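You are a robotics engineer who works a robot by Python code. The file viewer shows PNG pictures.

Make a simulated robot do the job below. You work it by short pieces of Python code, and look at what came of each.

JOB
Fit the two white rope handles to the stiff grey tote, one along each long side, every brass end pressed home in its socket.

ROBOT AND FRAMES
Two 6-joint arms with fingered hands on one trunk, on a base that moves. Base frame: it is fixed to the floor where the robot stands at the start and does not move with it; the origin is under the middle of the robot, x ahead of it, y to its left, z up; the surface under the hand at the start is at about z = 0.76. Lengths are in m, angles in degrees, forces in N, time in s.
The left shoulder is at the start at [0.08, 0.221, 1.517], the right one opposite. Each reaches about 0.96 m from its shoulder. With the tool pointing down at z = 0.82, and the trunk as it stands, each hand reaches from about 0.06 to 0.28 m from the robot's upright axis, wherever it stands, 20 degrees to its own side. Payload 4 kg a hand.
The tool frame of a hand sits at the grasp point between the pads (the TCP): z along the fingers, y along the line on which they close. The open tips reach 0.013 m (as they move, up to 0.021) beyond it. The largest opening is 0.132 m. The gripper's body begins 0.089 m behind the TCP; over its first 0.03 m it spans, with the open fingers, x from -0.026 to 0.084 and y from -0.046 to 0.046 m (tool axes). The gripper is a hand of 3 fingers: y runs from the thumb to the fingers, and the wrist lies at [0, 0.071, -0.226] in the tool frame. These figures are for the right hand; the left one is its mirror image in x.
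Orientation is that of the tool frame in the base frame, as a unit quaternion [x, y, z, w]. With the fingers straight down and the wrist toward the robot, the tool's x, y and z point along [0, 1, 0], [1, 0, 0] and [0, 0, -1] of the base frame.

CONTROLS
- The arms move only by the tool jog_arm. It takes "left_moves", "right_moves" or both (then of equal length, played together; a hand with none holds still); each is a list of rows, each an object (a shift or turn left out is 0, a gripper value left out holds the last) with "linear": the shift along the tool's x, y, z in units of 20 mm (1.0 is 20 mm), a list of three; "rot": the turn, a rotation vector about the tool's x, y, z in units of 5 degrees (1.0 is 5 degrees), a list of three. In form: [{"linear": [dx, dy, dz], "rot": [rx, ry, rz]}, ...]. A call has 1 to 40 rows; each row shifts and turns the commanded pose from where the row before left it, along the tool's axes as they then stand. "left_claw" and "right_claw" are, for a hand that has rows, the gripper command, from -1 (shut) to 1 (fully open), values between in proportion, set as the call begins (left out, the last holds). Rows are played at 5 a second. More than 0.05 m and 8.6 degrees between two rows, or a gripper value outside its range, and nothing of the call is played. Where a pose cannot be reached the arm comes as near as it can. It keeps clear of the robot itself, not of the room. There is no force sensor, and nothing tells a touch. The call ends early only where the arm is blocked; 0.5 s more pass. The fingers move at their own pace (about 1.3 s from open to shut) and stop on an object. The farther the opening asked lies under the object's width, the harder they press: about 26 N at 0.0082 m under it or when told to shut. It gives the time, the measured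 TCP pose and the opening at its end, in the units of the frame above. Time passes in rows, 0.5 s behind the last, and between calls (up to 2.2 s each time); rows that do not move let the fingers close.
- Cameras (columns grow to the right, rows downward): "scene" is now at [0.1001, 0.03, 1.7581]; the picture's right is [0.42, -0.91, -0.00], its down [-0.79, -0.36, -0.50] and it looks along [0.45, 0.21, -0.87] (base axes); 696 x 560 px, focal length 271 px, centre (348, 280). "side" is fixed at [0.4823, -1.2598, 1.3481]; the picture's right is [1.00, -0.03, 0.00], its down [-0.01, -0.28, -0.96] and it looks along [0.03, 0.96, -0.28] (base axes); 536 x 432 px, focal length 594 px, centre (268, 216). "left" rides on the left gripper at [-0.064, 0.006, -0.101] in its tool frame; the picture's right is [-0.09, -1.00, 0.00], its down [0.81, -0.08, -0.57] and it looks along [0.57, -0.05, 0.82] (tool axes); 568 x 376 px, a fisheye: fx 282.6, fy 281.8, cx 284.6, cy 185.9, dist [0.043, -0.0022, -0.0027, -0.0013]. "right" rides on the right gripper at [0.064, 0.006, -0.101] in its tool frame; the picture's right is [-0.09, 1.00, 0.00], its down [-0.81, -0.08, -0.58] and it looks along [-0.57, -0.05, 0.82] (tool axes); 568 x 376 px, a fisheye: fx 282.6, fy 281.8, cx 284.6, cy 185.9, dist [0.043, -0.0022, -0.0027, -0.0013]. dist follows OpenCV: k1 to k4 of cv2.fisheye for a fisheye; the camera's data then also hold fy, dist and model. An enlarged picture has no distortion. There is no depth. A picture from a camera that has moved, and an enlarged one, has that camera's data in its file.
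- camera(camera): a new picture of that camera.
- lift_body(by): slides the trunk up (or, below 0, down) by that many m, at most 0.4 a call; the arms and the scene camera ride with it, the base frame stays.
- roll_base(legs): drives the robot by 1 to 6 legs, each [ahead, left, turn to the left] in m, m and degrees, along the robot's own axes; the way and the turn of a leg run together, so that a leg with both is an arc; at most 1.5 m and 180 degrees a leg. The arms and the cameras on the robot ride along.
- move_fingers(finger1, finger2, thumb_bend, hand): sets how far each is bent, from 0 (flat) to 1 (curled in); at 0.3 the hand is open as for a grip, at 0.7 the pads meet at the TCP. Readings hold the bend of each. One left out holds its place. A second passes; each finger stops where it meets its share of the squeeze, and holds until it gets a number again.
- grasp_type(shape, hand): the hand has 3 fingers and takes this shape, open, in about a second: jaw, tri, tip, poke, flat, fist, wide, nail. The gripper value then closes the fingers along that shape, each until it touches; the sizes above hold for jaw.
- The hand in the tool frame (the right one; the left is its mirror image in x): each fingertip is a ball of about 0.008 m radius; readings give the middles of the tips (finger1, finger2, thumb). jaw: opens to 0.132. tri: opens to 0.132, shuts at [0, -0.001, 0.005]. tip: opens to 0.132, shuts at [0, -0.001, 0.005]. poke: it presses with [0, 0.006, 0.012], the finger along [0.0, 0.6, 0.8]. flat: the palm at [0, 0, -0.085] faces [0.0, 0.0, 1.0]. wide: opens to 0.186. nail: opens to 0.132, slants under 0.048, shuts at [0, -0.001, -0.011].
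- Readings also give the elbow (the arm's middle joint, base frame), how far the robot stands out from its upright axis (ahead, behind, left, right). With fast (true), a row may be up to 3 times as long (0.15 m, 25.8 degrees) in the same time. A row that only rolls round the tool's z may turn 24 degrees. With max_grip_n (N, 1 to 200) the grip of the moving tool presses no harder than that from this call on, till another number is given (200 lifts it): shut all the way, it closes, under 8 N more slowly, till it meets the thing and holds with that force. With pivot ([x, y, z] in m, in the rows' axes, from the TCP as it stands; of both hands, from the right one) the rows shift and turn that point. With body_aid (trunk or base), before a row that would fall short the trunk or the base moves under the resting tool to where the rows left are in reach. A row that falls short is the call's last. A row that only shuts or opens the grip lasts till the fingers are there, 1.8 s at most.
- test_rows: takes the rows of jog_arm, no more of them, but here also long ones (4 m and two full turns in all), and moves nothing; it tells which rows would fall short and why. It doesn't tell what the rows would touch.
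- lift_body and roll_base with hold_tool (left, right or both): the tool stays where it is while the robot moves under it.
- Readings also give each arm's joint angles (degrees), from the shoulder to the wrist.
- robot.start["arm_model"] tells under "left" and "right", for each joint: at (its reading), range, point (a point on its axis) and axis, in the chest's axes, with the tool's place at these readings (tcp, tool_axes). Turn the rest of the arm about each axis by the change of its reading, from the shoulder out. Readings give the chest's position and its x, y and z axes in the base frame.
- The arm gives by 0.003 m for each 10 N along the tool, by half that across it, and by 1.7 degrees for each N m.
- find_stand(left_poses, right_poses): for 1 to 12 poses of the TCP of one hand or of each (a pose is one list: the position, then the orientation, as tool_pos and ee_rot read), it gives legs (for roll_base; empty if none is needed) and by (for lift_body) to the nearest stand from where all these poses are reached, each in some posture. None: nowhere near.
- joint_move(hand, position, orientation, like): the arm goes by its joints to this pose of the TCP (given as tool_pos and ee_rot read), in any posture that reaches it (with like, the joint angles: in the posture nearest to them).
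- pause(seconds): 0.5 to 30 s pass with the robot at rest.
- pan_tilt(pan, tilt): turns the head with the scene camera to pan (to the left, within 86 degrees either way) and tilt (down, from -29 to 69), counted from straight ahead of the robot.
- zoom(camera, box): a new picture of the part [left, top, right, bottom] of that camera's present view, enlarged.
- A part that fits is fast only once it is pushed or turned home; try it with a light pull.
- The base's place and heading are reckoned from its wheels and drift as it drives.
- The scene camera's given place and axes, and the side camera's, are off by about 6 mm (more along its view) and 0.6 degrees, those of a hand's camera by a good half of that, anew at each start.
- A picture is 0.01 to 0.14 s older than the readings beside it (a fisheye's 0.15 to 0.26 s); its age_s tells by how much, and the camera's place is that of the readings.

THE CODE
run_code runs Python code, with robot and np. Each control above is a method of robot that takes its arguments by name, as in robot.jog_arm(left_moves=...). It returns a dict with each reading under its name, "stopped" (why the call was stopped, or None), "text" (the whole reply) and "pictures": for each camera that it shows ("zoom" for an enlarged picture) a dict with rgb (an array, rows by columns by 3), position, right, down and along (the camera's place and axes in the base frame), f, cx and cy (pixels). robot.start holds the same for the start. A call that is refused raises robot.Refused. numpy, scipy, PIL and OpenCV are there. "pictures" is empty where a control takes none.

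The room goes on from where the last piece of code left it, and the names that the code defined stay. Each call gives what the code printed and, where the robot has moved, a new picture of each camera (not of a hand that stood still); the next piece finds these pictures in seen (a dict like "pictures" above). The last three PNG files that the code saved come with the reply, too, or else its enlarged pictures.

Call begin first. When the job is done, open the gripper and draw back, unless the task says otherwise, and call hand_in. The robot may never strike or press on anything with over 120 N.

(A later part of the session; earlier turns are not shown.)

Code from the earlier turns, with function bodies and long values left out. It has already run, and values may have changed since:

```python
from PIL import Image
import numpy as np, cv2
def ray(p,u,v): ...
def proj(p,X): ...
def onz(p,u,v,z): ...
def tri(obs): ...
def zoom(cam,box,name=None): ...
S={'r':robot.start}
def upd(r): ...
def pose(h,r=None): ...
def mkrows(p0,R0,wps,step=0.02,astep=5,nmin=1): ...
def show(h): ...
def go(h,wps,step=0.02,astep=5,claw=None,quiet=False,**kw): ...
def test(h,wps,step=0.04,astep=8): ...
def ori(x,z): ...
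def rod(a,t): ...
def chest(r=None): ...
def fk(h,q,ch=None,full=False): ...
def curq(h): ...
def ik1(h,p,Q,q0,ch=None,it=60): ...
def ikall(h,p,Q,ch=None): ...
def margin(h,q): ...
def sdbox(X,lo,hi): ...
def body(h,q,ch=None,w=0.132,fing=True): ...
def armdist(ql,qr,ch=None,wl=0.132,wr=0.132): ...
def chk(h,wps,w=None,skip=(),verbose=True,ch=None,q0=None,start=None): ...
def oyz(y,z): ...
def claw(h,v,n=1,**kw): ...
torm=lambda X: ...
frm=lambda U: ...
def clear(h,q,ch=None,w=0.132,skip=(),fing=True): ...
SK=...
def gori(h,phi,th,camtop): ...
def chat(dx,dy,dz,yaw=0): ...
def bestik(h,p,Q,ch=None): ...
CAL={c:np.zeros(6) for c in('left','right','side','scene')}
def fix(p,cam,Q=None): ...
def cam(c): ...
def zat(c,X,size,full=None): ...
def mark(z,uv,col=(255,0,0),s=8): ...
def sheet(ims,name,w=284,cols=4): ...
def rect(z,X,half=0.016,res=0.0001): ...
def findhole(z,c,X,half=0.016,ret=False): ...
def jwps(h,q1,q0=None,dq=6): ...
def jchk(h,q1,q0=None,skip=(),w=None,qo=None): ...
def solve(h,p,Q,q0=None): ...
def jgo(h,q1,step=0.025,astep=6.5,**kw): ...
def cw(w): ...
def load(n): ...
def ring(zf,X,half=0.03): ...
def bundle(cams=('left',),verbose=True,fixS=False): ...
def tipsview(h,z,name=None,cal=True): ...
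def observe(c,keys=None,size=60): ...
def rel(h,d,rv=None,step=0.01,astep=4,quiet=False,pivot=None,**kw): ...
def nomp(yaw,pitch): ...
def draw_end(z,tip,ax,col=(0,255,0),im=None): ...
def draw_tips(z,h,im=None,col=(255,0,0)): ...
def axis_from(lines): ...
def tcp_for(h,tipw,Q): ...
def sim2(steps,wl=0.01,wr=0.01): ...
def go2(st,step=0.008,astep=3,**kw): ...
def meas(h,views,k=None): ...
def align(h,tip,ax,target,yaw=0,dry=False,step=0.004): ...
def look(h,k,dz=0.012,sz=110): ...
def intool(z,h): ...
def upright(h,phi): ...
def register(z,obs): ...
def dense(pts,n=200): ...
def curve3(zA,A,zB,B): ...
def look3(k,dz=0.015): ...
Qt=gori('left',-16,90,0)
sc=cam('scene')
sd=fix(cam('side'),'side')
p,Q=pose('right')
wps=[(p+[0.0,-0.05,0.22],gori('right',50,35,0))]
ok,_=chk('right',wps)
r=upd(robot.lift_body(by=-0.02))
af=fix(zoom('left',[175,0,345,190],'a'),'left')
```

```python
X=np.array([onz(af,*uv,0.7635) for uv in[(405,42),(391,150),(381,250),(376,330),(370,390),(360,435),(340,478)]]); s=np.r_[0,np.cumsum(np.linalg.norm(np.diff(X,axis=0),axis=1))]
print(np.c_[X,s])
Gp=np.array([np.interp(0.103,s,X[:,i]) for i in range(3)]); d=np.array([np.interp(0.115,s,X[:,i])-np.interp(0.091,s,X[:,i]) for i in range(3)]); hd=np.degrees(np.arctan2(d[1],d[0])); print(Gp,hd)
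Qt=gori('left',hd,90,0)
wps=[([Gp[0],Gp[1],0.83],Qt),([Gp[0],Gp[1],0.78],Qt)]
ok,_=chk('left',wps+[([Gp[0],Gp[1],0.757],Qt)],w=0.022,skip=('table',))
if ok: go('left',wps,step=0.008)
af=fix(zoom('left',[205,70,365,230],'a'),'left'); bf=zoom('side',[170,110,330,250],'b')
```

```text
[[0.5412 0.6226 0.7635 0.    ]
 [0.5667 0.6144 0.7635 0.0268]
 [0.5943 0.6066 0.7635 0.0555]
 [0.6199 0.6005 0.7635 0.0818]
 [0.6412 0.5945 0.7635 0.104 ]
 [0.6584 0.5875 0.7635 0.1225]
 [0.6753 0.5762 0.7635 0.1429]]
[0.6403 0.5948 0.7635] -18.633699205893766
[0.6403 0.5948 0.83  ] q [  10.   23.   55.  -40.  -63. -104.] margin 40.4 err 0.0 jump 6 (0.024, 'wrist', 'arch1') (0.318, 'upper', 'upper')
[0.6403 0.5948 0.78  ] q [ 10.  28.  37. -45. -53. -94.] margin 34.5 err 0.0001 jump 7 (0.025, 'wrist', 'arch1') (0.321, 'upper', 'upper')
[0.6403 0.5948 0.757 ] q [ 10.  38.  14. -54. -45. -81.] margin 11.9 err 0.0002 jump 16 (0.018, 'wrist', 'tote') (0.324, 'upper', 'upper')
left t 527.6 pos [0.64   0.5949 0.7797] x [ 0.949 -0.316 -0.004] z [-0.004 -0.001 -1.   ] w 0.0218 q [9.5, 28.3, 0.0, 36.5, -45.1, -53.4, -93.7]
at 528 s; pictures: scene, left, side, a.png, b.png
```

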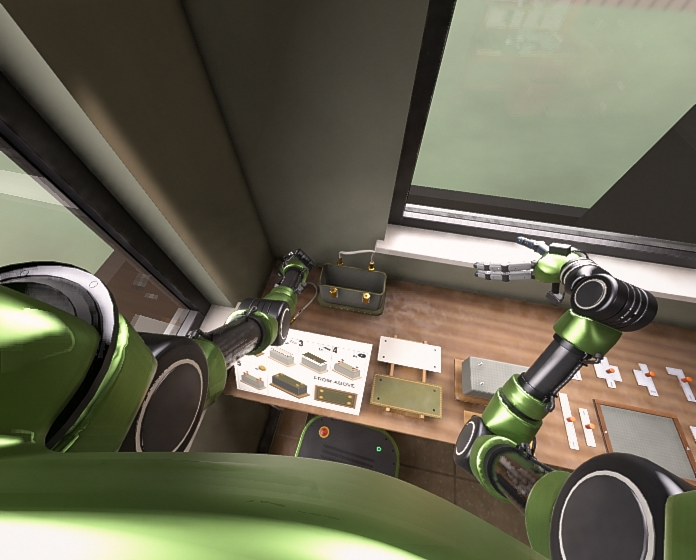

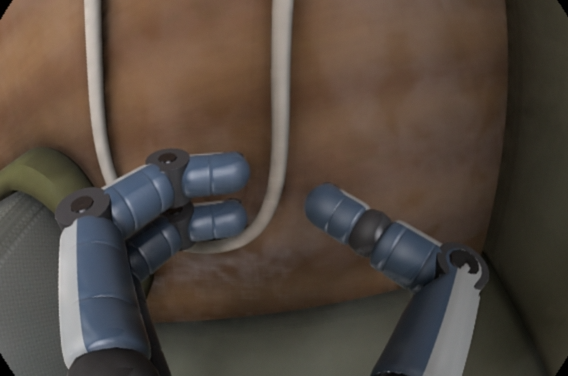

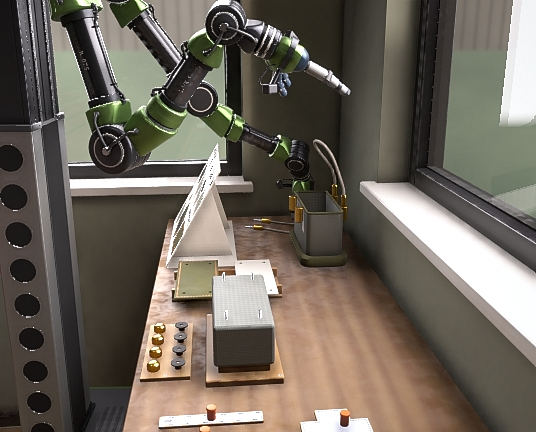

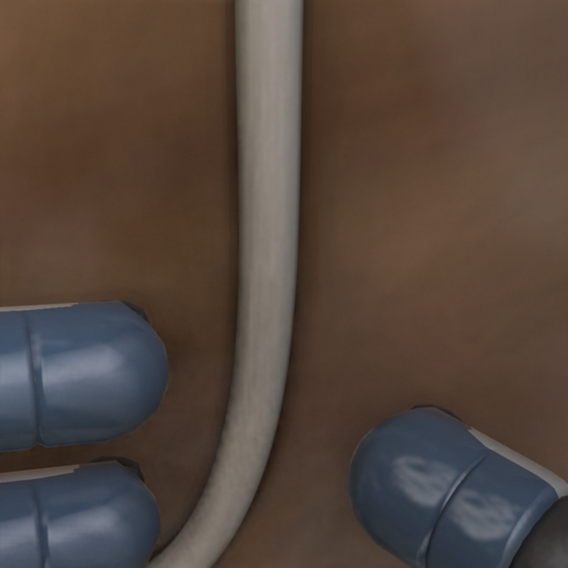

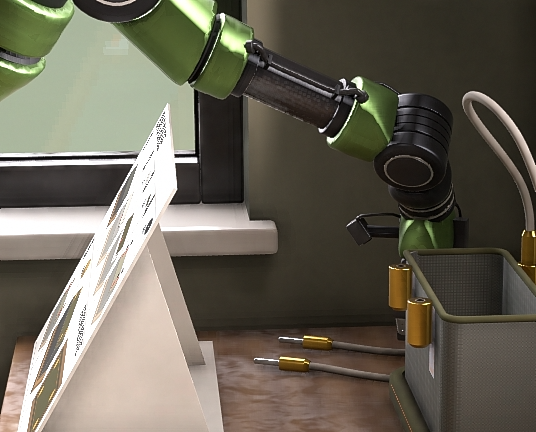

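```python
r=upd(robot.lift_body(by=-0.012)); show('left')
for dz in(0.005,0.0025,0.0015):
    rel('left',[0,0,-dz],step=0.002); print(S['r']['left_fingertips'],S['r']['left_grip_width'])
af=fix(zoom('left',[205,110,365,270],'a'),'left')
```

```text
left t 528.5 pos [0.6406 0.5961 0.7689] x [ 0.949 -0.316 -0.004] z [-0.004 -0.001 -1.   ] w 0.0218 q [9.5, 28.3, 0.0, 36.5, -45.2, -53.4, -93.6]
left t 529.5 pos [0.6398 0.5957 0.7634] x [ 0.949 -0.316 -0.004] z [-0.004  0.001 -1.   ] w 0.0218 q [9.6, 29.3, 0.0, 33.7, -46.1, -52.1, -92.0]
[[-0.0118, 0.0189, -0.011], [0.0121, 0.0193, -0.0109], [-0.0003, -0.0205, -0.012]] 0.0218
left t 531.0 pos [0.6407 0.5963 0.7616] x [ 0.949 -0.316 -0.002] z [-0.002  0.    -1.   ] w 0.0218 q [9.5, 29.8, 0.0, 32.3, -46.6, -51.5, -91.2]
[[-0.0118, 0.0189, -0.011], [0.0121, 0.0193, -0.0109], [-0.0003, -0.0205, -0.012]] 0.0218
left t 531.6 pos [0.6394 0.5942 0.7596] x [ 0.949 -0.316 -0.004] z [-0.004 -0.001 -1.   ] w 0.0218 q [9.5, 30.2, 0.0, 31.4, -46.9, -51.2, -90.7]
[[-0.0118, 0.0189, -0.011], [0.0121, 0.0193, -0.0109], [-0.0003, -0.0205, -0.012]] 0.0218
at 532 s; pictures: scene, right, left, side, a.png
```

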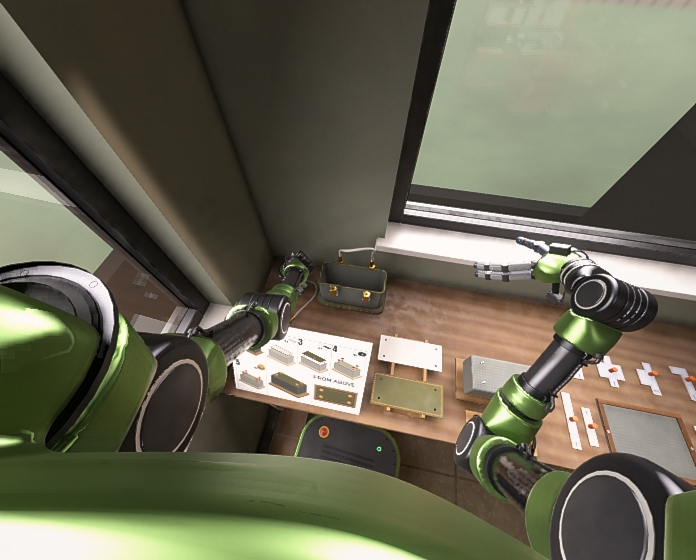

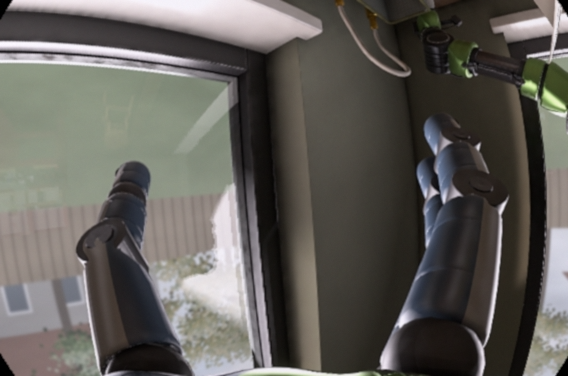

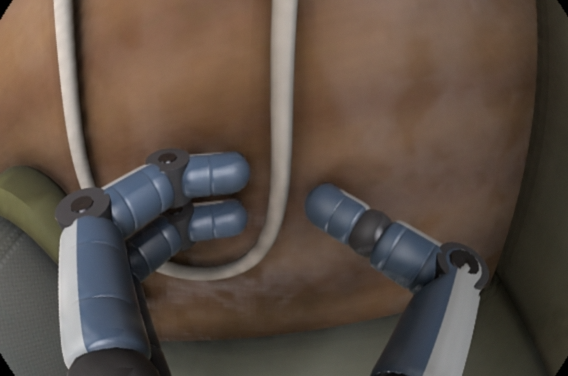

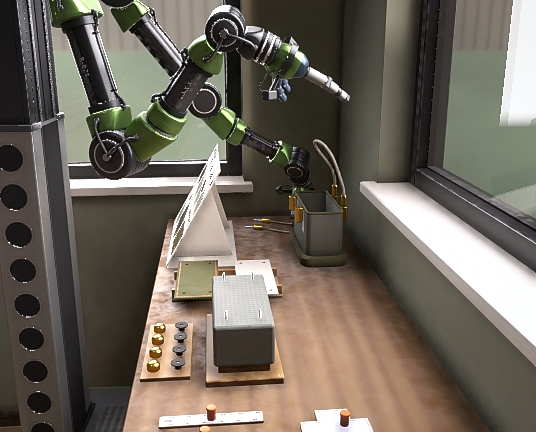

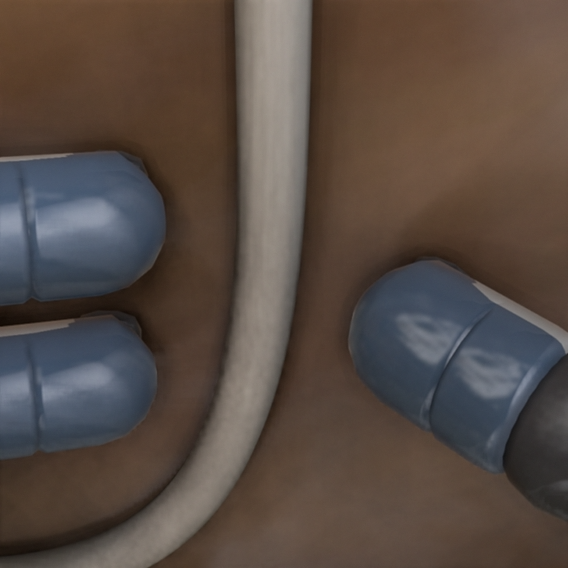

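```python
rel('left',[0,0,-0.0015],step=0.001); print(S['r']['left_fingertips'],S['r']['left_grip_width'])
claw('left',-1,n=3,max_grip_n=8)
af=fix(zoom('left',[205,110,365,270],'a'),'left')
rel('left',[0,0,0.025],step=0.005); print(S['r']['left_fingertips'])
af=fix(zoom('left',[205,110,365,270],'b'),'left')
```

```text
left t 532.3 pos [0.6417 0.5952 0.7587] x [ 0.949 -0.316 -0.002] z [-0.002  0.    -1.   ] w 0.0218 q [9.4, 30.7, 0.0, 30.3, -47.3, -50.8, -90.0]
[[-0.0118, 0.0189, -0.011], [0.0121, 0.0193, -0.0109], [-0.0003, -0.0205, -0.012]] 0.0218
left w 0.0001 bend [0.74, 0.75, 0.58] tips [[-0.0119, 0.0072, -0.0099], [0.0124, 0.0063, -0.0108], [-0.0002, -0.0104, -0.0112]]
left t 535.8 pos [0.6394 0.5946 0.7842] x [ 0.949 -0.316 -0.002] z [-0.002  0.    -1.   ] w 0.0001 q [9.4, 25.7, 0.0, 43.9, -42.9, -56.8, -97.6]
[[-0.0119, 0.0072, -0.0099], [0.0124, 0.0063, -0.0108], [-0.0001, -0.0084, -0.0118]]
at 536 s; pictures: scene, left, side, a.png, b.png
```

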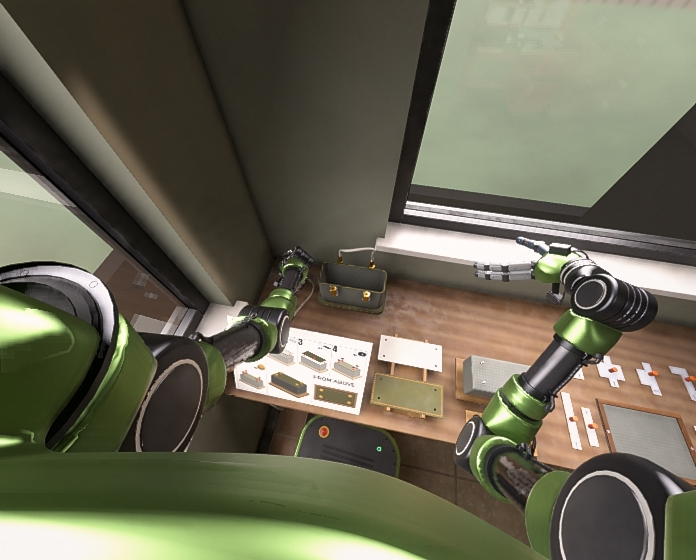

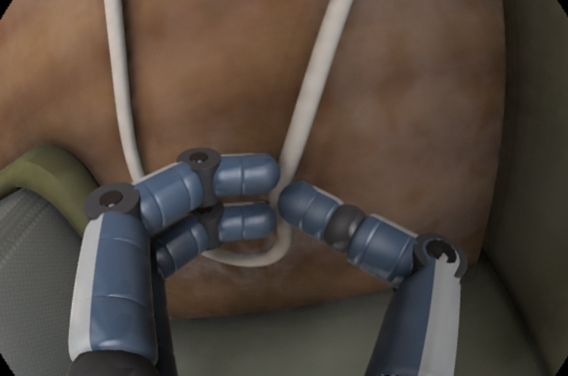

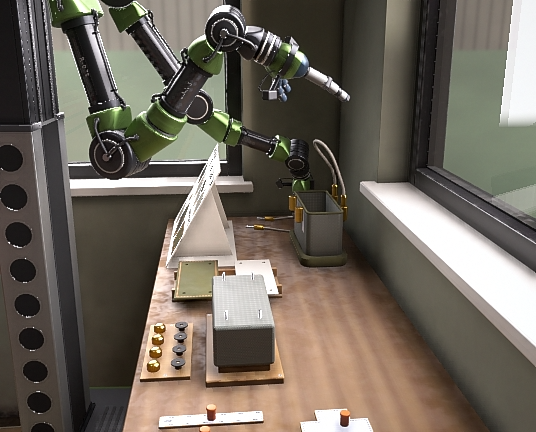

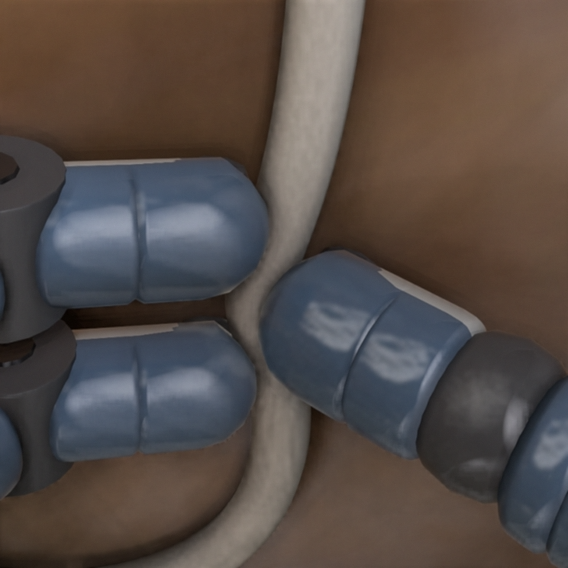

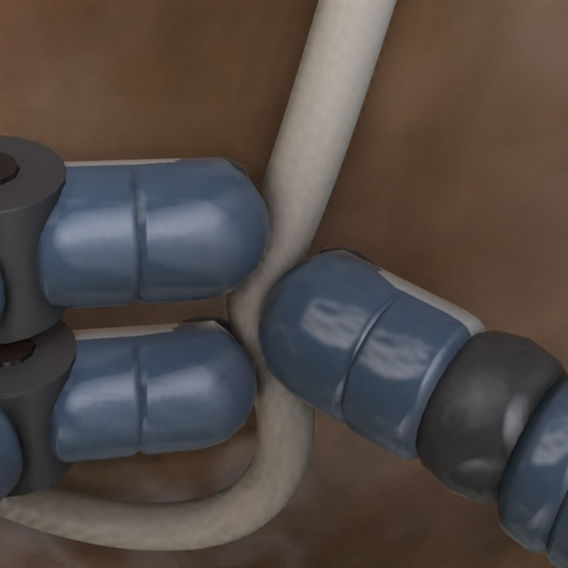

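```python
wps=[([0.615,0.597,0.88],Qt)]; ok,_=chk('left',wps,w=0.005,skip=('table',))
if ok: go('left',wps,step=0.007)
r=upd(robot.lift_body(by=0.08)); show('left'); print(r['trunk travel left (down, up)'])
a1=zoom('left',[205,110,365,270])['rgb']
wps=[([0.58,0.585,1.05],gori('left',-12,70,0))]; ok,_=chk('left',wps,w=0.005)
if ok: go('left',wps,step=0.006,astep=1.5)
a2=zoom('left',[205,110,365,270])['rgb']; sheet([a1,a2],'a',w=400,cols=2)
bf=zoom('side',[200,90,360,250],'b')
```

```text
[0.615 0.597 0.88 ] q [  10.   15.   76.  -36.  -73. -114.] margin 41.9 err 0.0001 jump 9 (0.017, 'fore', 'sign') (0.318, 'upper', 'upper')
left t 539.5 pos [0.6149 0.5964 0.8791] x [ 0.946 -0.323 -0.002] z [-0.002  0.002 -1.   ] w 0.0001 q [10.3, 15.4, 0.0, 75.9, -36.0, -72.9, -113.9]
left t 541.7 pos [0.615  0.5958 0.9601] x [ 0.946 -0.323 -0.002] z [-0.002  0.    -1.   ] w 0.0001 q [10.3, 15.4, 0.0, 76.2, -36.0, -73.1, -114.1]
[-0.819, 0.021]
[0.58  0.585 1.05 ] q [  13.    1.  107.  -29.  -75. -109.] margin 39.5 err 0.0 jump 7 (0.069, 'palm', 'lwall') (0.314, 'upper', 'upper')
left t 546.8 pos [0.5811 0.5872 1.0501] x [ 0.92  -0.195  0.339] z [ 0.331 -0.072 -0.941] w 0.0001 q [13.6, 0.7, 0.0, 107.5, -28.9, -74.8, -108.9]
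at 549 s; pictures: scene, right, left, side, a.png, b.png
```

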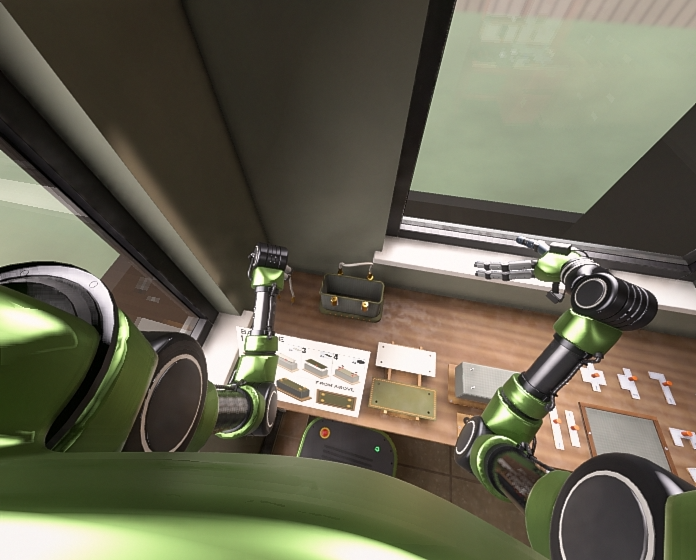

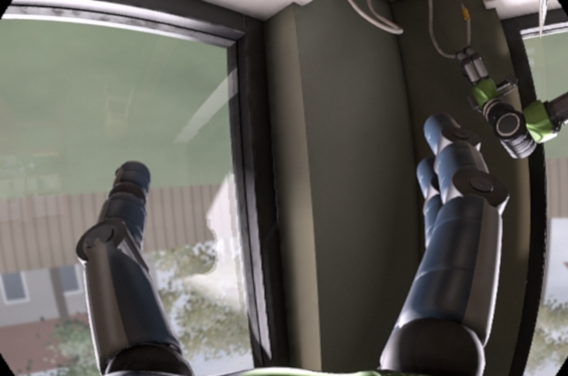

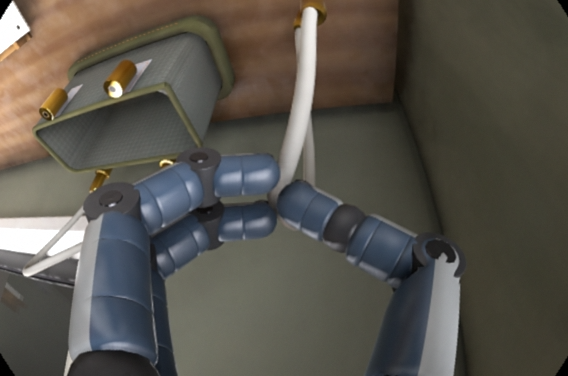

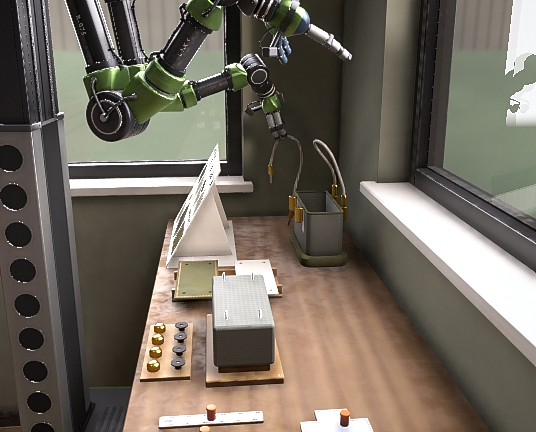

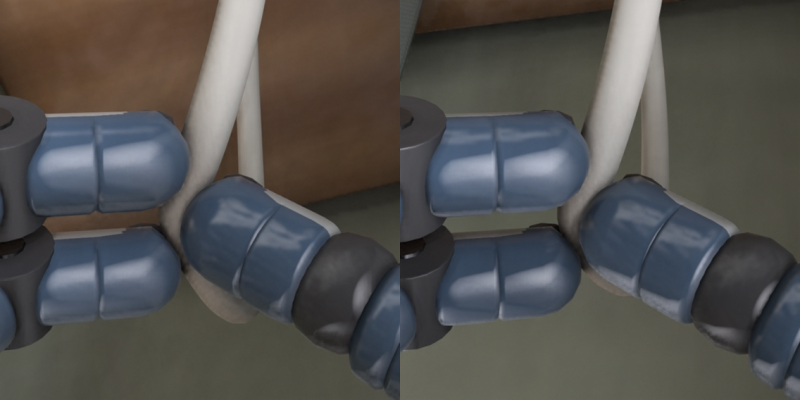

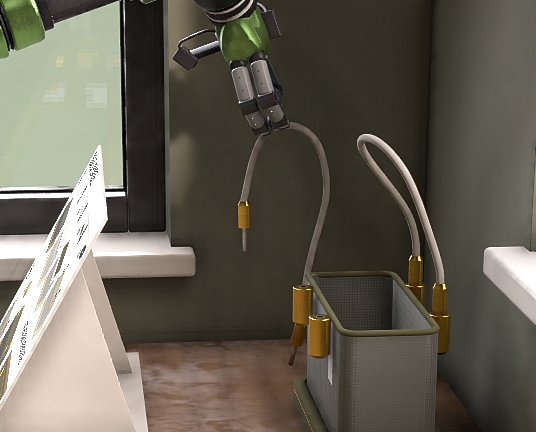

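```python
for phi,th in[(-65,75),(-65,60),(-75,60),(-55,60),(-75,75)]:
    Qh=gori('left',phi,th,0); print(phi,th)
    wps=[([0.57,0.57,1.22],gori('left',-15,62,0)),([0.57,0.47,1.24],Qh),([0.595,0.315,1.22],Qh),([0.61,0.38,1.06],Qh)]
    chk('left',wps,w=0.005)
```

```text
-65 75
[0.57 0.57 1.22] q [  15.    6.  131.  -22.  -94. -120.] margin 16.3 err 0.0 jump 3 (0.068, 'palm', 'lwall') (0.314, 'upper', 'upper')
[0.57 0.47 1.24] q [   8.   14.  129.   -0. -100. -157.] margin 14.6 err 0.0 jump 4 (0.085, 'palm', 'lwall') (0.316, 'upper', 'upper')
[0.595 0.315 1.22 ] q [ -15.   16.  121.  -15.  -97. -142.] margin 15.1 err 0.0 jump 3 (0.118, 'tip', 'arch1') (0.241, 'wrist', 'tip')
[0.61 0.38 1.06] q [  -6.    5.  106.  -10.  -69. -144.] margin 21.1 err 0.0 jump 3 (-0.005, 'fing', 'arch1') (0.241, 'wrist', 'tip')
-65 60
[0.57 0.57 1.22] q [  15.    6.  131.  -22.  -94. -120.] margin 16.3 err 0.0 jump 3 (0.068, 'palm', 'lwall') (0.314, 'upper', 'upper')
[0.57 0.47 1.24] q [  16.    9.  130.   16.  -93. -152.] margin 14.7 err 0.0 jump 4 (0.083, 'palm', 'lwall') (0.317, 'upper', 'upper')
[0.595 0.315 1.22 ] q [  -9.    9.  126.   -2.  -87. -136.] margin 17.1 err 0.0 jump 3 (0.113, 'wrist', 'lwall') (0.254, 'fing', 'tip')
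[0.61 0.38 1.06] q [   1.    0.  107.    6.  -59. -146.] margin 22.8 err 0.0 jump 3 (-0.003, 'fing', 'arch1') (0.266, 'fing', 'tip')
-75 60
[0.57 0.57 1.22] q [  15.    6.  131.  -22.  -94. -120.] margin 16.3 err 0.0 jump 3 (0.068, 'palm', 'lwall') (0.314, 'upper', 'upper')
[0.57 0.47 1.24] q [  19.   12.  126.   25.  -95. -160.] margin 11.9 err 0.0 jump 4 (0.077, 'wrist', 'lwall') (0.317, 'upper', 'upper')
[0.595 0.315 1.22 ] q [  -6.   11.  124.    7.  -86. -145.] margin 13.7 err 0.0 jump 3 (0.096, 'wrist', 'lwall') (0.258, 'fing', 'tip')
[0.61 0.38 1.06] q [   4.    2.  105.   17.  -61. -160.] margin 12.4 err 0.0 jump 3 (-0.006, 'fing', 'arch1') (0.27, 'fing', 'tip')
-55 60
[0.57 0.57 1.22] q [  15.    6.  131.  -22.  -94. -120.] margin 16.3 err 0.0 jump 3 (0.068, 'palm', 'lwall') (0.314, 'upper', 'upper')
[0.57 0.47 1.24] q [  14.    7.  132.    7.  -92. -144.] margin 13.9 err 0.0 jump 3 (0.085, 'palm', 'lwall') (0.316, 'upper', 'upper')
[0.595 0.315 1.22 ] q [ -12.    8.  127.  -12.  -88. -126.] margin 14.5 err 0.0 jump 3 (0.118, 'tip', 'arch1') (0.249, 'fing', 'tip')
[0.61 0.38 1.06] q [  -2.   -1.  109.   -5.  -59. -131.] margin 21.5 err 0.0 jump 3 (0.001, 'fing', 'arch1') (0.26, 'fing', 'tip')
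-75 75
[0.57 0.57 1.22] q [  15.    6.  131.  -22.  -94. -120.] margin 16.3 err 0.0 jump 3 (0.068, 'palm', 'lwall') (0.314, 'upper', 'upper')
[0.57 0.47 1.24] q [  10.   15.  127.    8. -100. -165.] margin 7.1 err 0.0 jump 4 (0.083, 'palm', 'lwall') (0.317, 'upper', 'upper')
[0.595 0.315 1.22 ] q [ -13.   16.  121.   -7.  -95. -150.] margin 9.0 err 0.0 jump 3 (0.118, 'tip', 'arch1') (0.248, 'fing', 'tip')
[0.61 0.38 1.06] q [  -4.    5.  105.   -1.  -68. -156.] margin 16.2 err 0.0 jump 3 (-0.007, 'fing', 'arch1') (0.255, 'wrist', 'tip')
at 549 s; pictures: none, as the robot has not moved
```

```python
Qh=gori('left',-70,70,0)
wps=[([0.57,0.57,1.23],gori('left',-15,66,0)),([0.565,0.49,1.25],Qh),([0.585,0.315,1.235],Qh)]
ok,_=chk('left',wps,w=0.005)
if ok: go('left',wps,step=0.005,astep=1.5)
r=upd(robot.pan_tilt(pan=8,tilt=60))
upd(robot.pause(seconds=25))
bf=zoom('side',[250,50,380,230],'b'); cf=zoom('scene',[270,200,390,320],'c')
```

```text
[0.57 0.57 1.23] q [  14.   10.  130.  -25.  -99. -123.] margin 16.1 err 0.0 jump 3 (0.068, 'palm', 'lwall') (0.314, 'upper', 'upper')
[0.565 0.49  1.25 ] q [  15.   14.  129.   12. -100. -161.] margin 11.2 err 0.0 jump 3 (0.084, 'palm', 'lwall') (0.318, 'upper', 'upper')
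[0.585 0.315 1.235] q [ -12.   14.  125.   -7.  -96. -144.] margin 13.0 err 0.0 jump 3 (0.118, 'wrist', 'lwall') (0.247, 'fing', 'tip')
left t 576.5 pos [0.5834 0.3163 1.2351] x [ 0.319 -0.882  0.346] z [ 0.122 -0.324 -0.938] w 0.0001 q [-12.2, 13.7, 0.0, 125.9, -6.9, -95.6, -143.8]
at 604 s; pictures: scene, left, side, b.png, c.png
```

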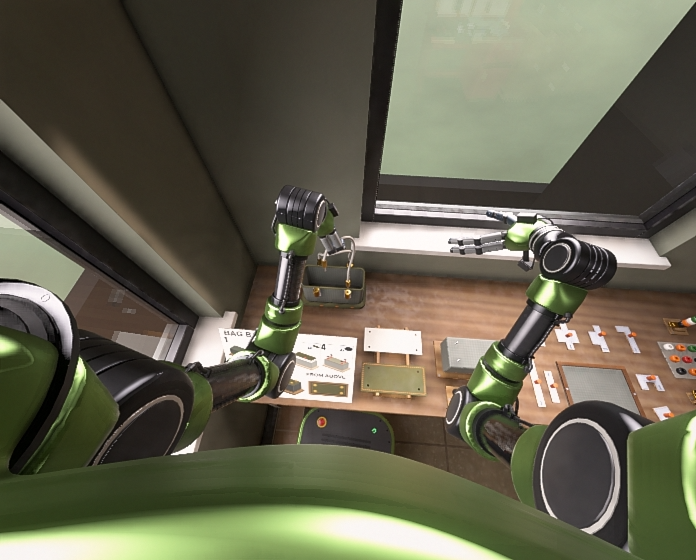

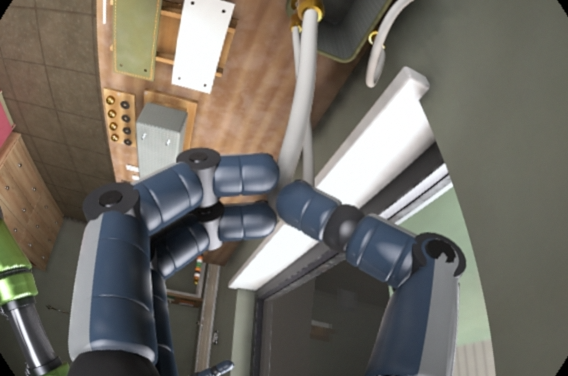

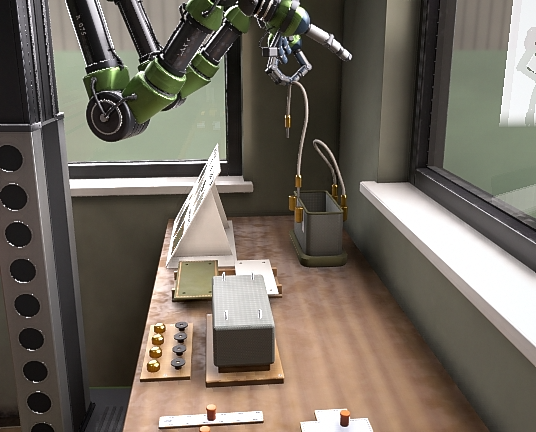

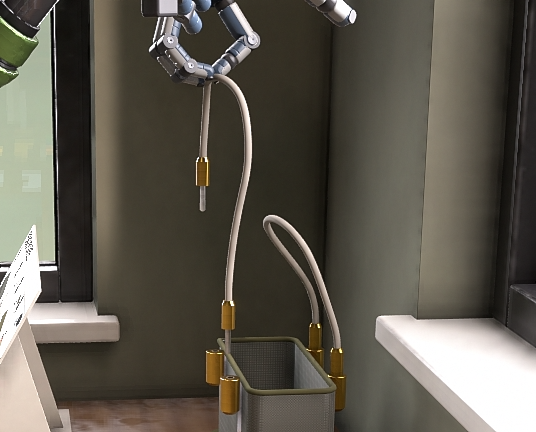

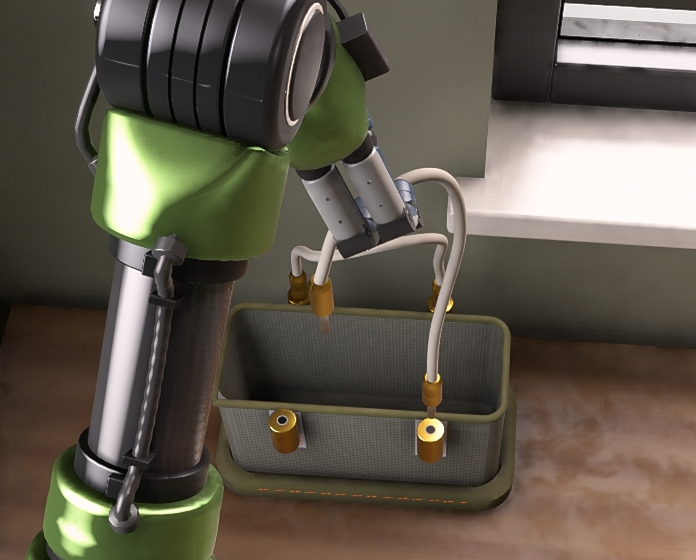

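```python
cff,res=register(cf,dict(NL=(283,420),NR=(430.5,430))); print(res.round(1))
upd(robot.pause(seconds=20))
def look2(k,dz=0.02,ss=36,sc=34):
    X=SK[k]+[0,0,dz]
    b_=fix(zat('side',X,ss),'side'); c_=fix(zat('scene',X,sc),'scene')
    Image.fromarray(b_['rgb']).save('b.png'); Image.fromarray(c_['rgb']).save('c.png'); return b_,c_
bf,cf=look2('NR',0.035,44,34)
```

```text
[-1.   0.3  1.  -0.3 -0.5 -0.3  0.2 -0.2 -0.4  0.7]
at 624 s; pictures: scene, side, b.png, c.png
```

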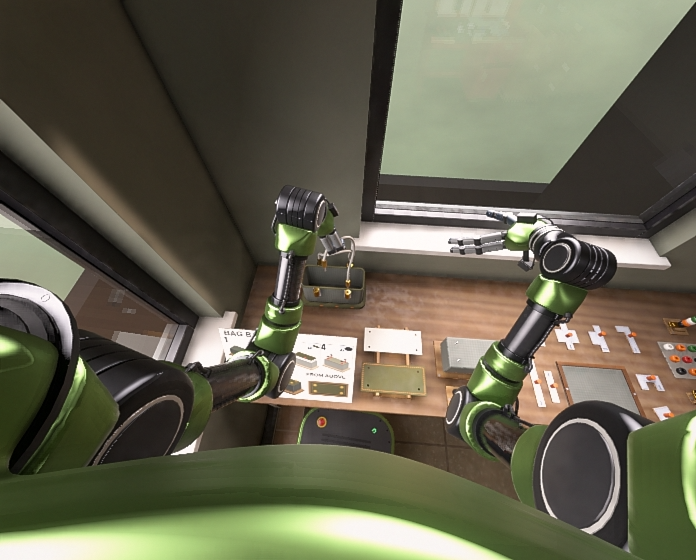

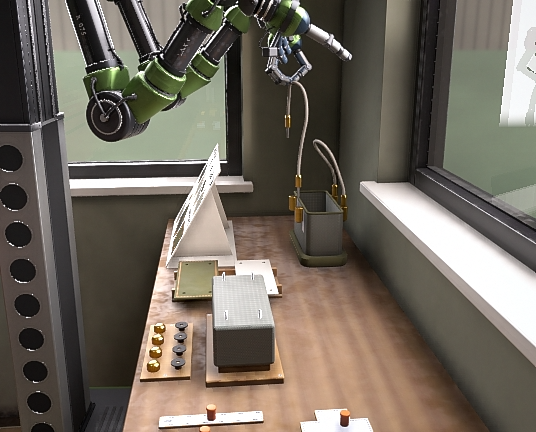

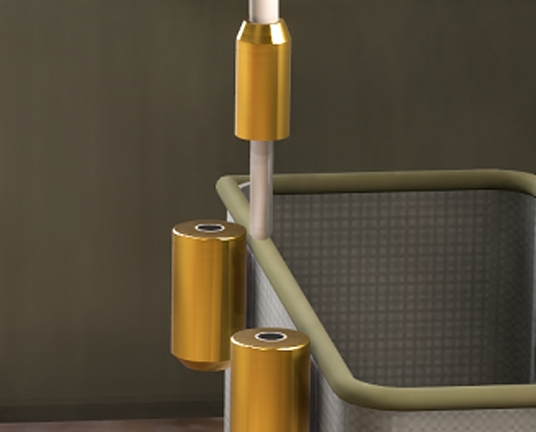

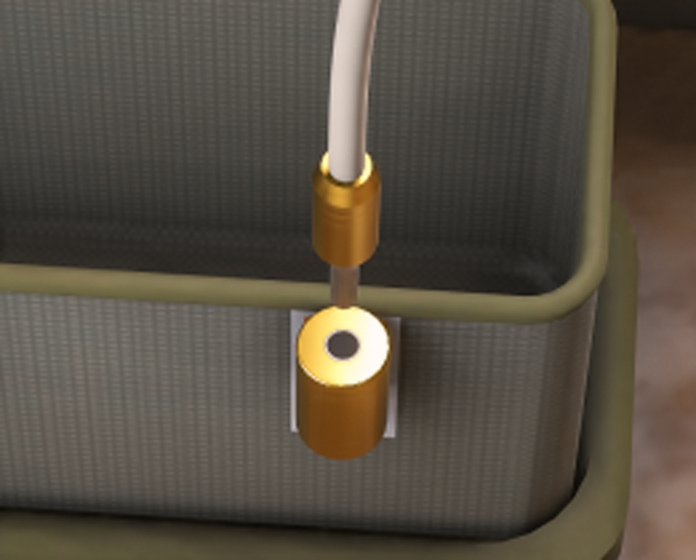

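```python
tip,ax,hole=meas('left',[(bf,(261.5,238),(264,22),(270,336.5)),(cf,(343.5,304),(346,167),(343,344.5))])
d=hole-tip
rel('left',[d[0],d[1],d[2]+0.004],step=0.001)
upd(robot.pause(seconds=12))
bf,cf=look2('NR',0.012,24,22)
```

```text
tip [0.6027 0.2931 0.9375] [0.0014, 0.0014] axis [-0.0032 -0.0045  1.    ] tilt 0.3 hold (array([-0.0762, -0.0081,  0.2891]), array([ 0.3486,  0.0003, -0.9373]))
hole [0.6062 0.2936 0.9093] [0.0007, 0.0007] hole-tip mm [  3.4313   0.5367 -28.2637]
left t 629.0 pos [0.5859 0.317  1.2096] x [ 0.318 -0.883  0.346] z [ 0.122 -0.323 -0.938] w 0.0001 q [-11.9, 11.3, 0.0, 124.0, -6.7, -91.3, -143.5]
at 641 s; pictures: scene, left, side, b.png, c.png
```

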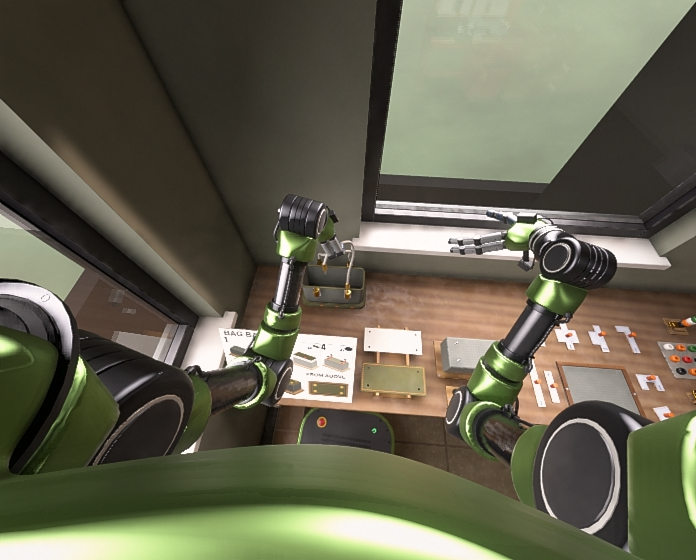

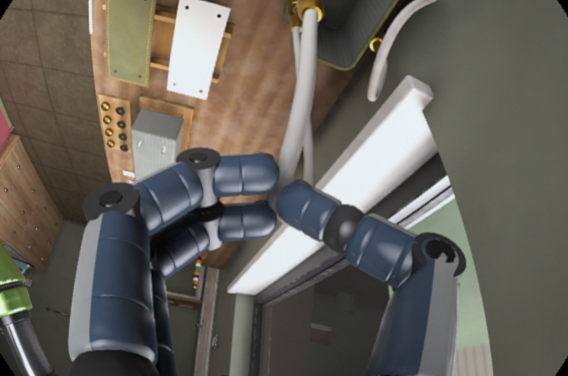

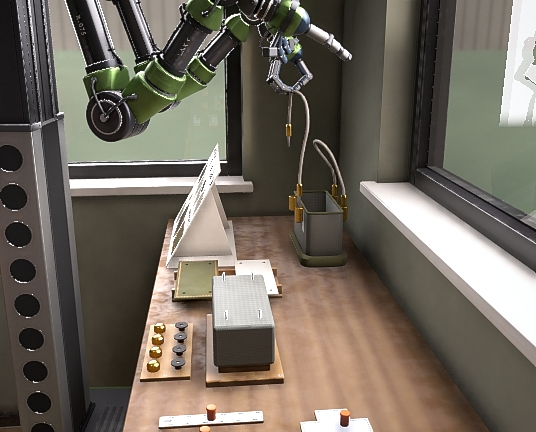

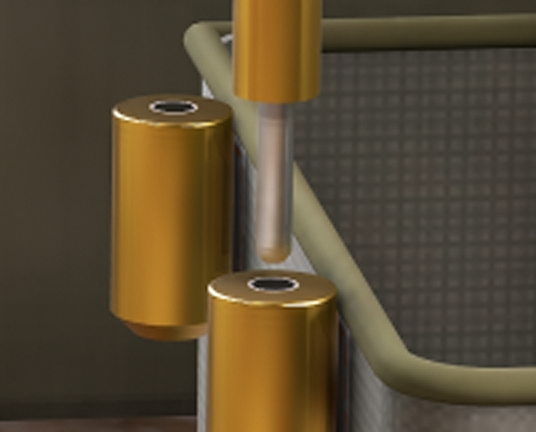

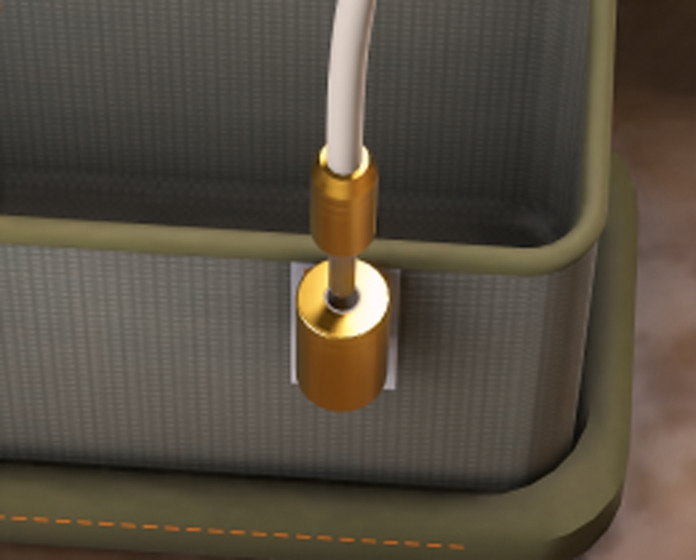

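```python
rel('left',[0,-0.0005,-0.008],step=0.0007)
b1=zat('side',SK['NR']+[0,0,0.02],36)['rgb']
rel('left',[0,0,-0.012],step=0.001)
b2=zat('side',SK['NR']+[0,0,0.02],36)['rgb']; sheet([b1,b2],'b',w=536,cols=2)
```

```text
left t 644.0 pos [0.5868 0.3166 1.2037] x [ 0.318 -0.883  0.344] z [ 0.12  -0.322 -0.939] w 0.0001 q [-12.0, 10.7, 0.0, 123.3, -6.8, -90.0, -143.3]
left t 647.2 pos [0.5858 0.3142 1.1927] x [ 0.318 -0.883  0.344] z [ 0.123 -0.322 -0.939] w 0.0001 q [-12.2, 9.5, 0.0, 122.6, -6.9, -88.1, -142.9]
at 648 s; pictures: scene, left, side, b.png
```

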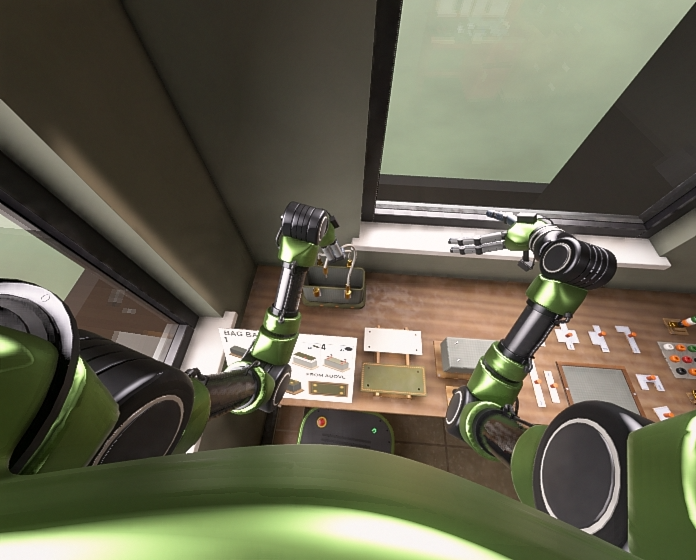

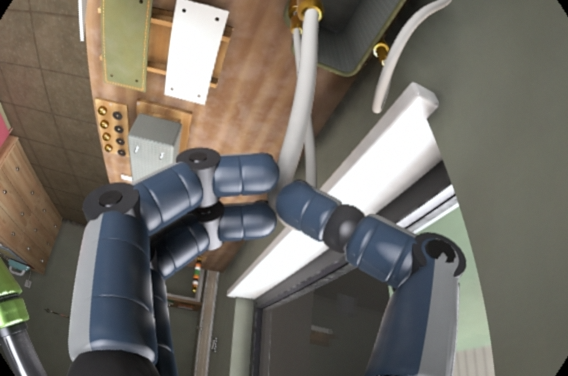

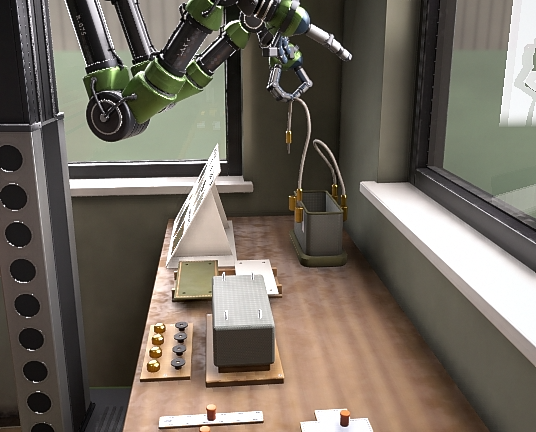

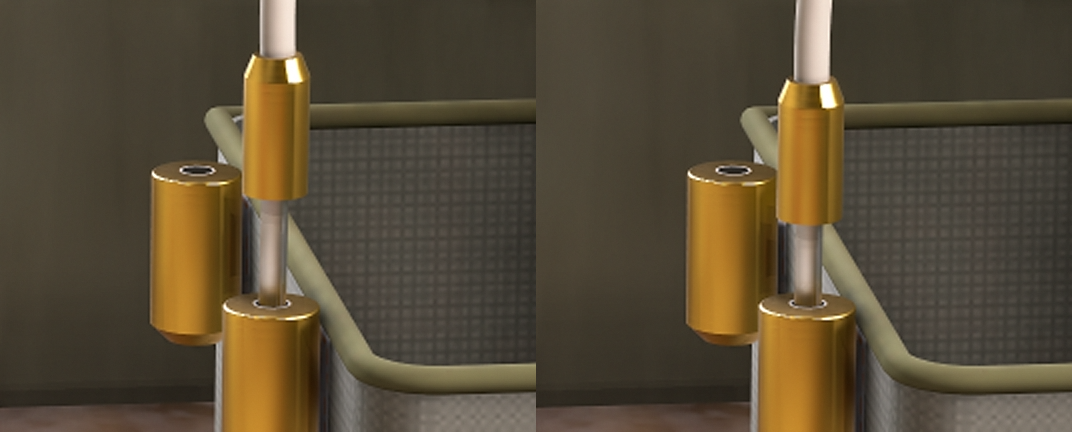

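```python
rel('left',[0.018,0.055,-0.085],step=0.003)
upd(robot.pause(seconds=12))
bf=fix(zoom('side',[262,140,352,215],'b'),'side'); cf=fix(zoom('scene',[290,235,370,315],'c'),'scene')
```

```text
left t 655.5 pos [0.6032 0.372  1.1064] x [ 0.319 -0.882  0.346] z [ 0.125 -0.323 -0.938] w 0.0001 q [-3.4, 4.6, 0.0, 112.9, -0.8, -73.0, -149.2]
at 668 s; pictures: scene, left, side, b.png, c.png
```

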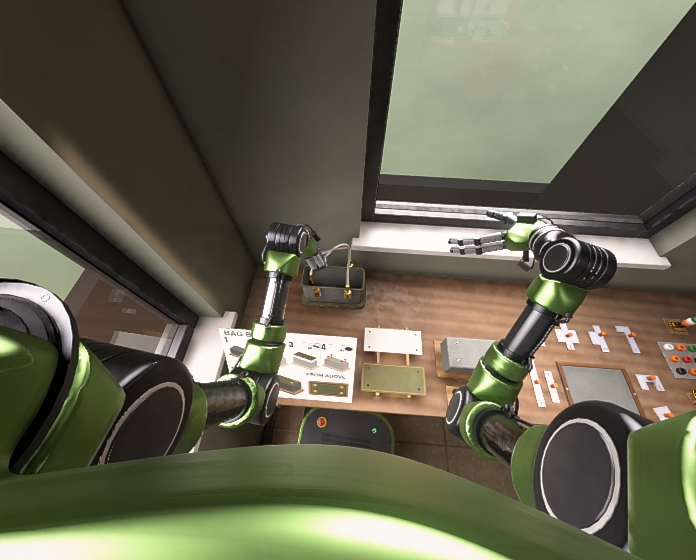

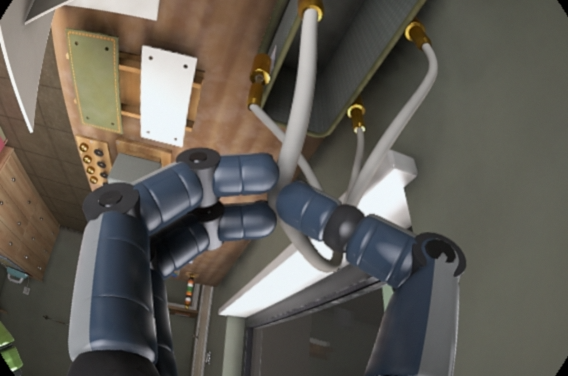

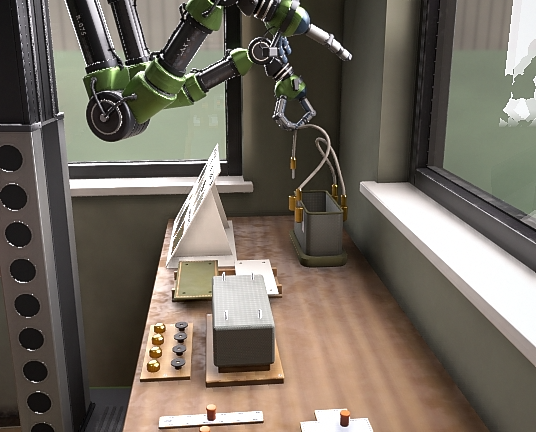

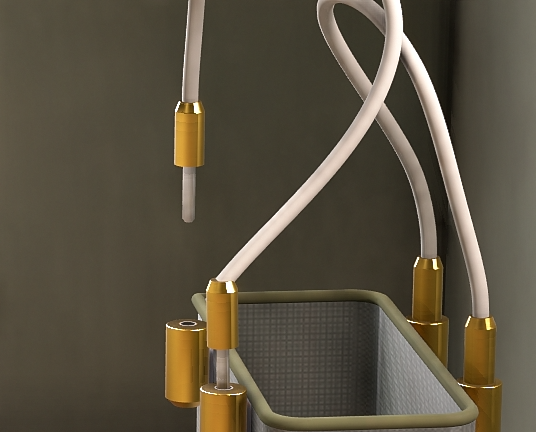

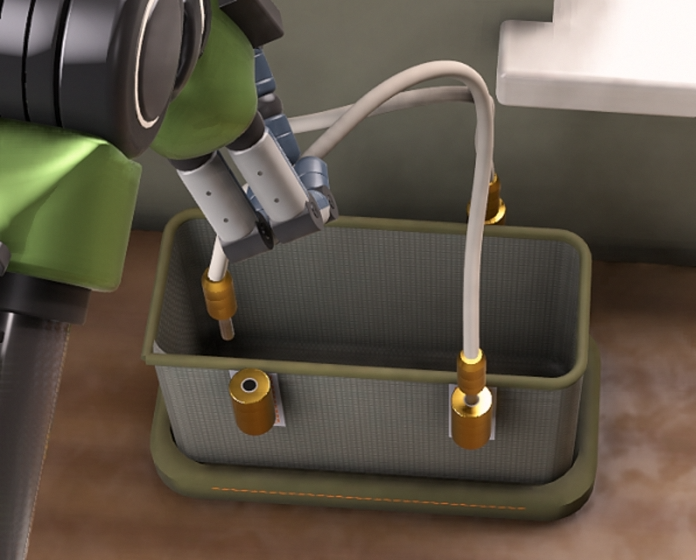

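```python
tip,ax,hole=meas('left',[(bf,(188,221),(190,103),(187,323)),(cf,(228,336),(216,276),(249,384))])
d=hole-tip
rel('left',[d[0],d[1],d[2]+0.006],step=0.0015)
upd(robot.pause(seconds=10))
bf,cf=look2('NL',0.012,26,24)
```

```text
tip [0.5972 0.4195 0.9619] [0.0007, 0.0007] axis [ 0.0045 -0.0072  1.    ] tilt 0.5 hold (array([-0.0937, -0.0098,  0.1194]), array([ 0.3539, -0.0088, -0.9352]))
hole [0.5972 0.4136 0.9101] [0.0004, 0.0004] hole-tip mm [ -0.0294  -5.8633 -51.7428]
left t 674.6 pos [0.6033 0.3668 1.0632] x [ 0.319 -0.882  0.346] z [ 0.125 -0.323 -0.938] w 0.0001 q [-4.4, 2.5, 0.0, 107.7, -1.6, -65.8, -148.1]
at 685 s; pictures: scene, left, side, b.png, c.png
```

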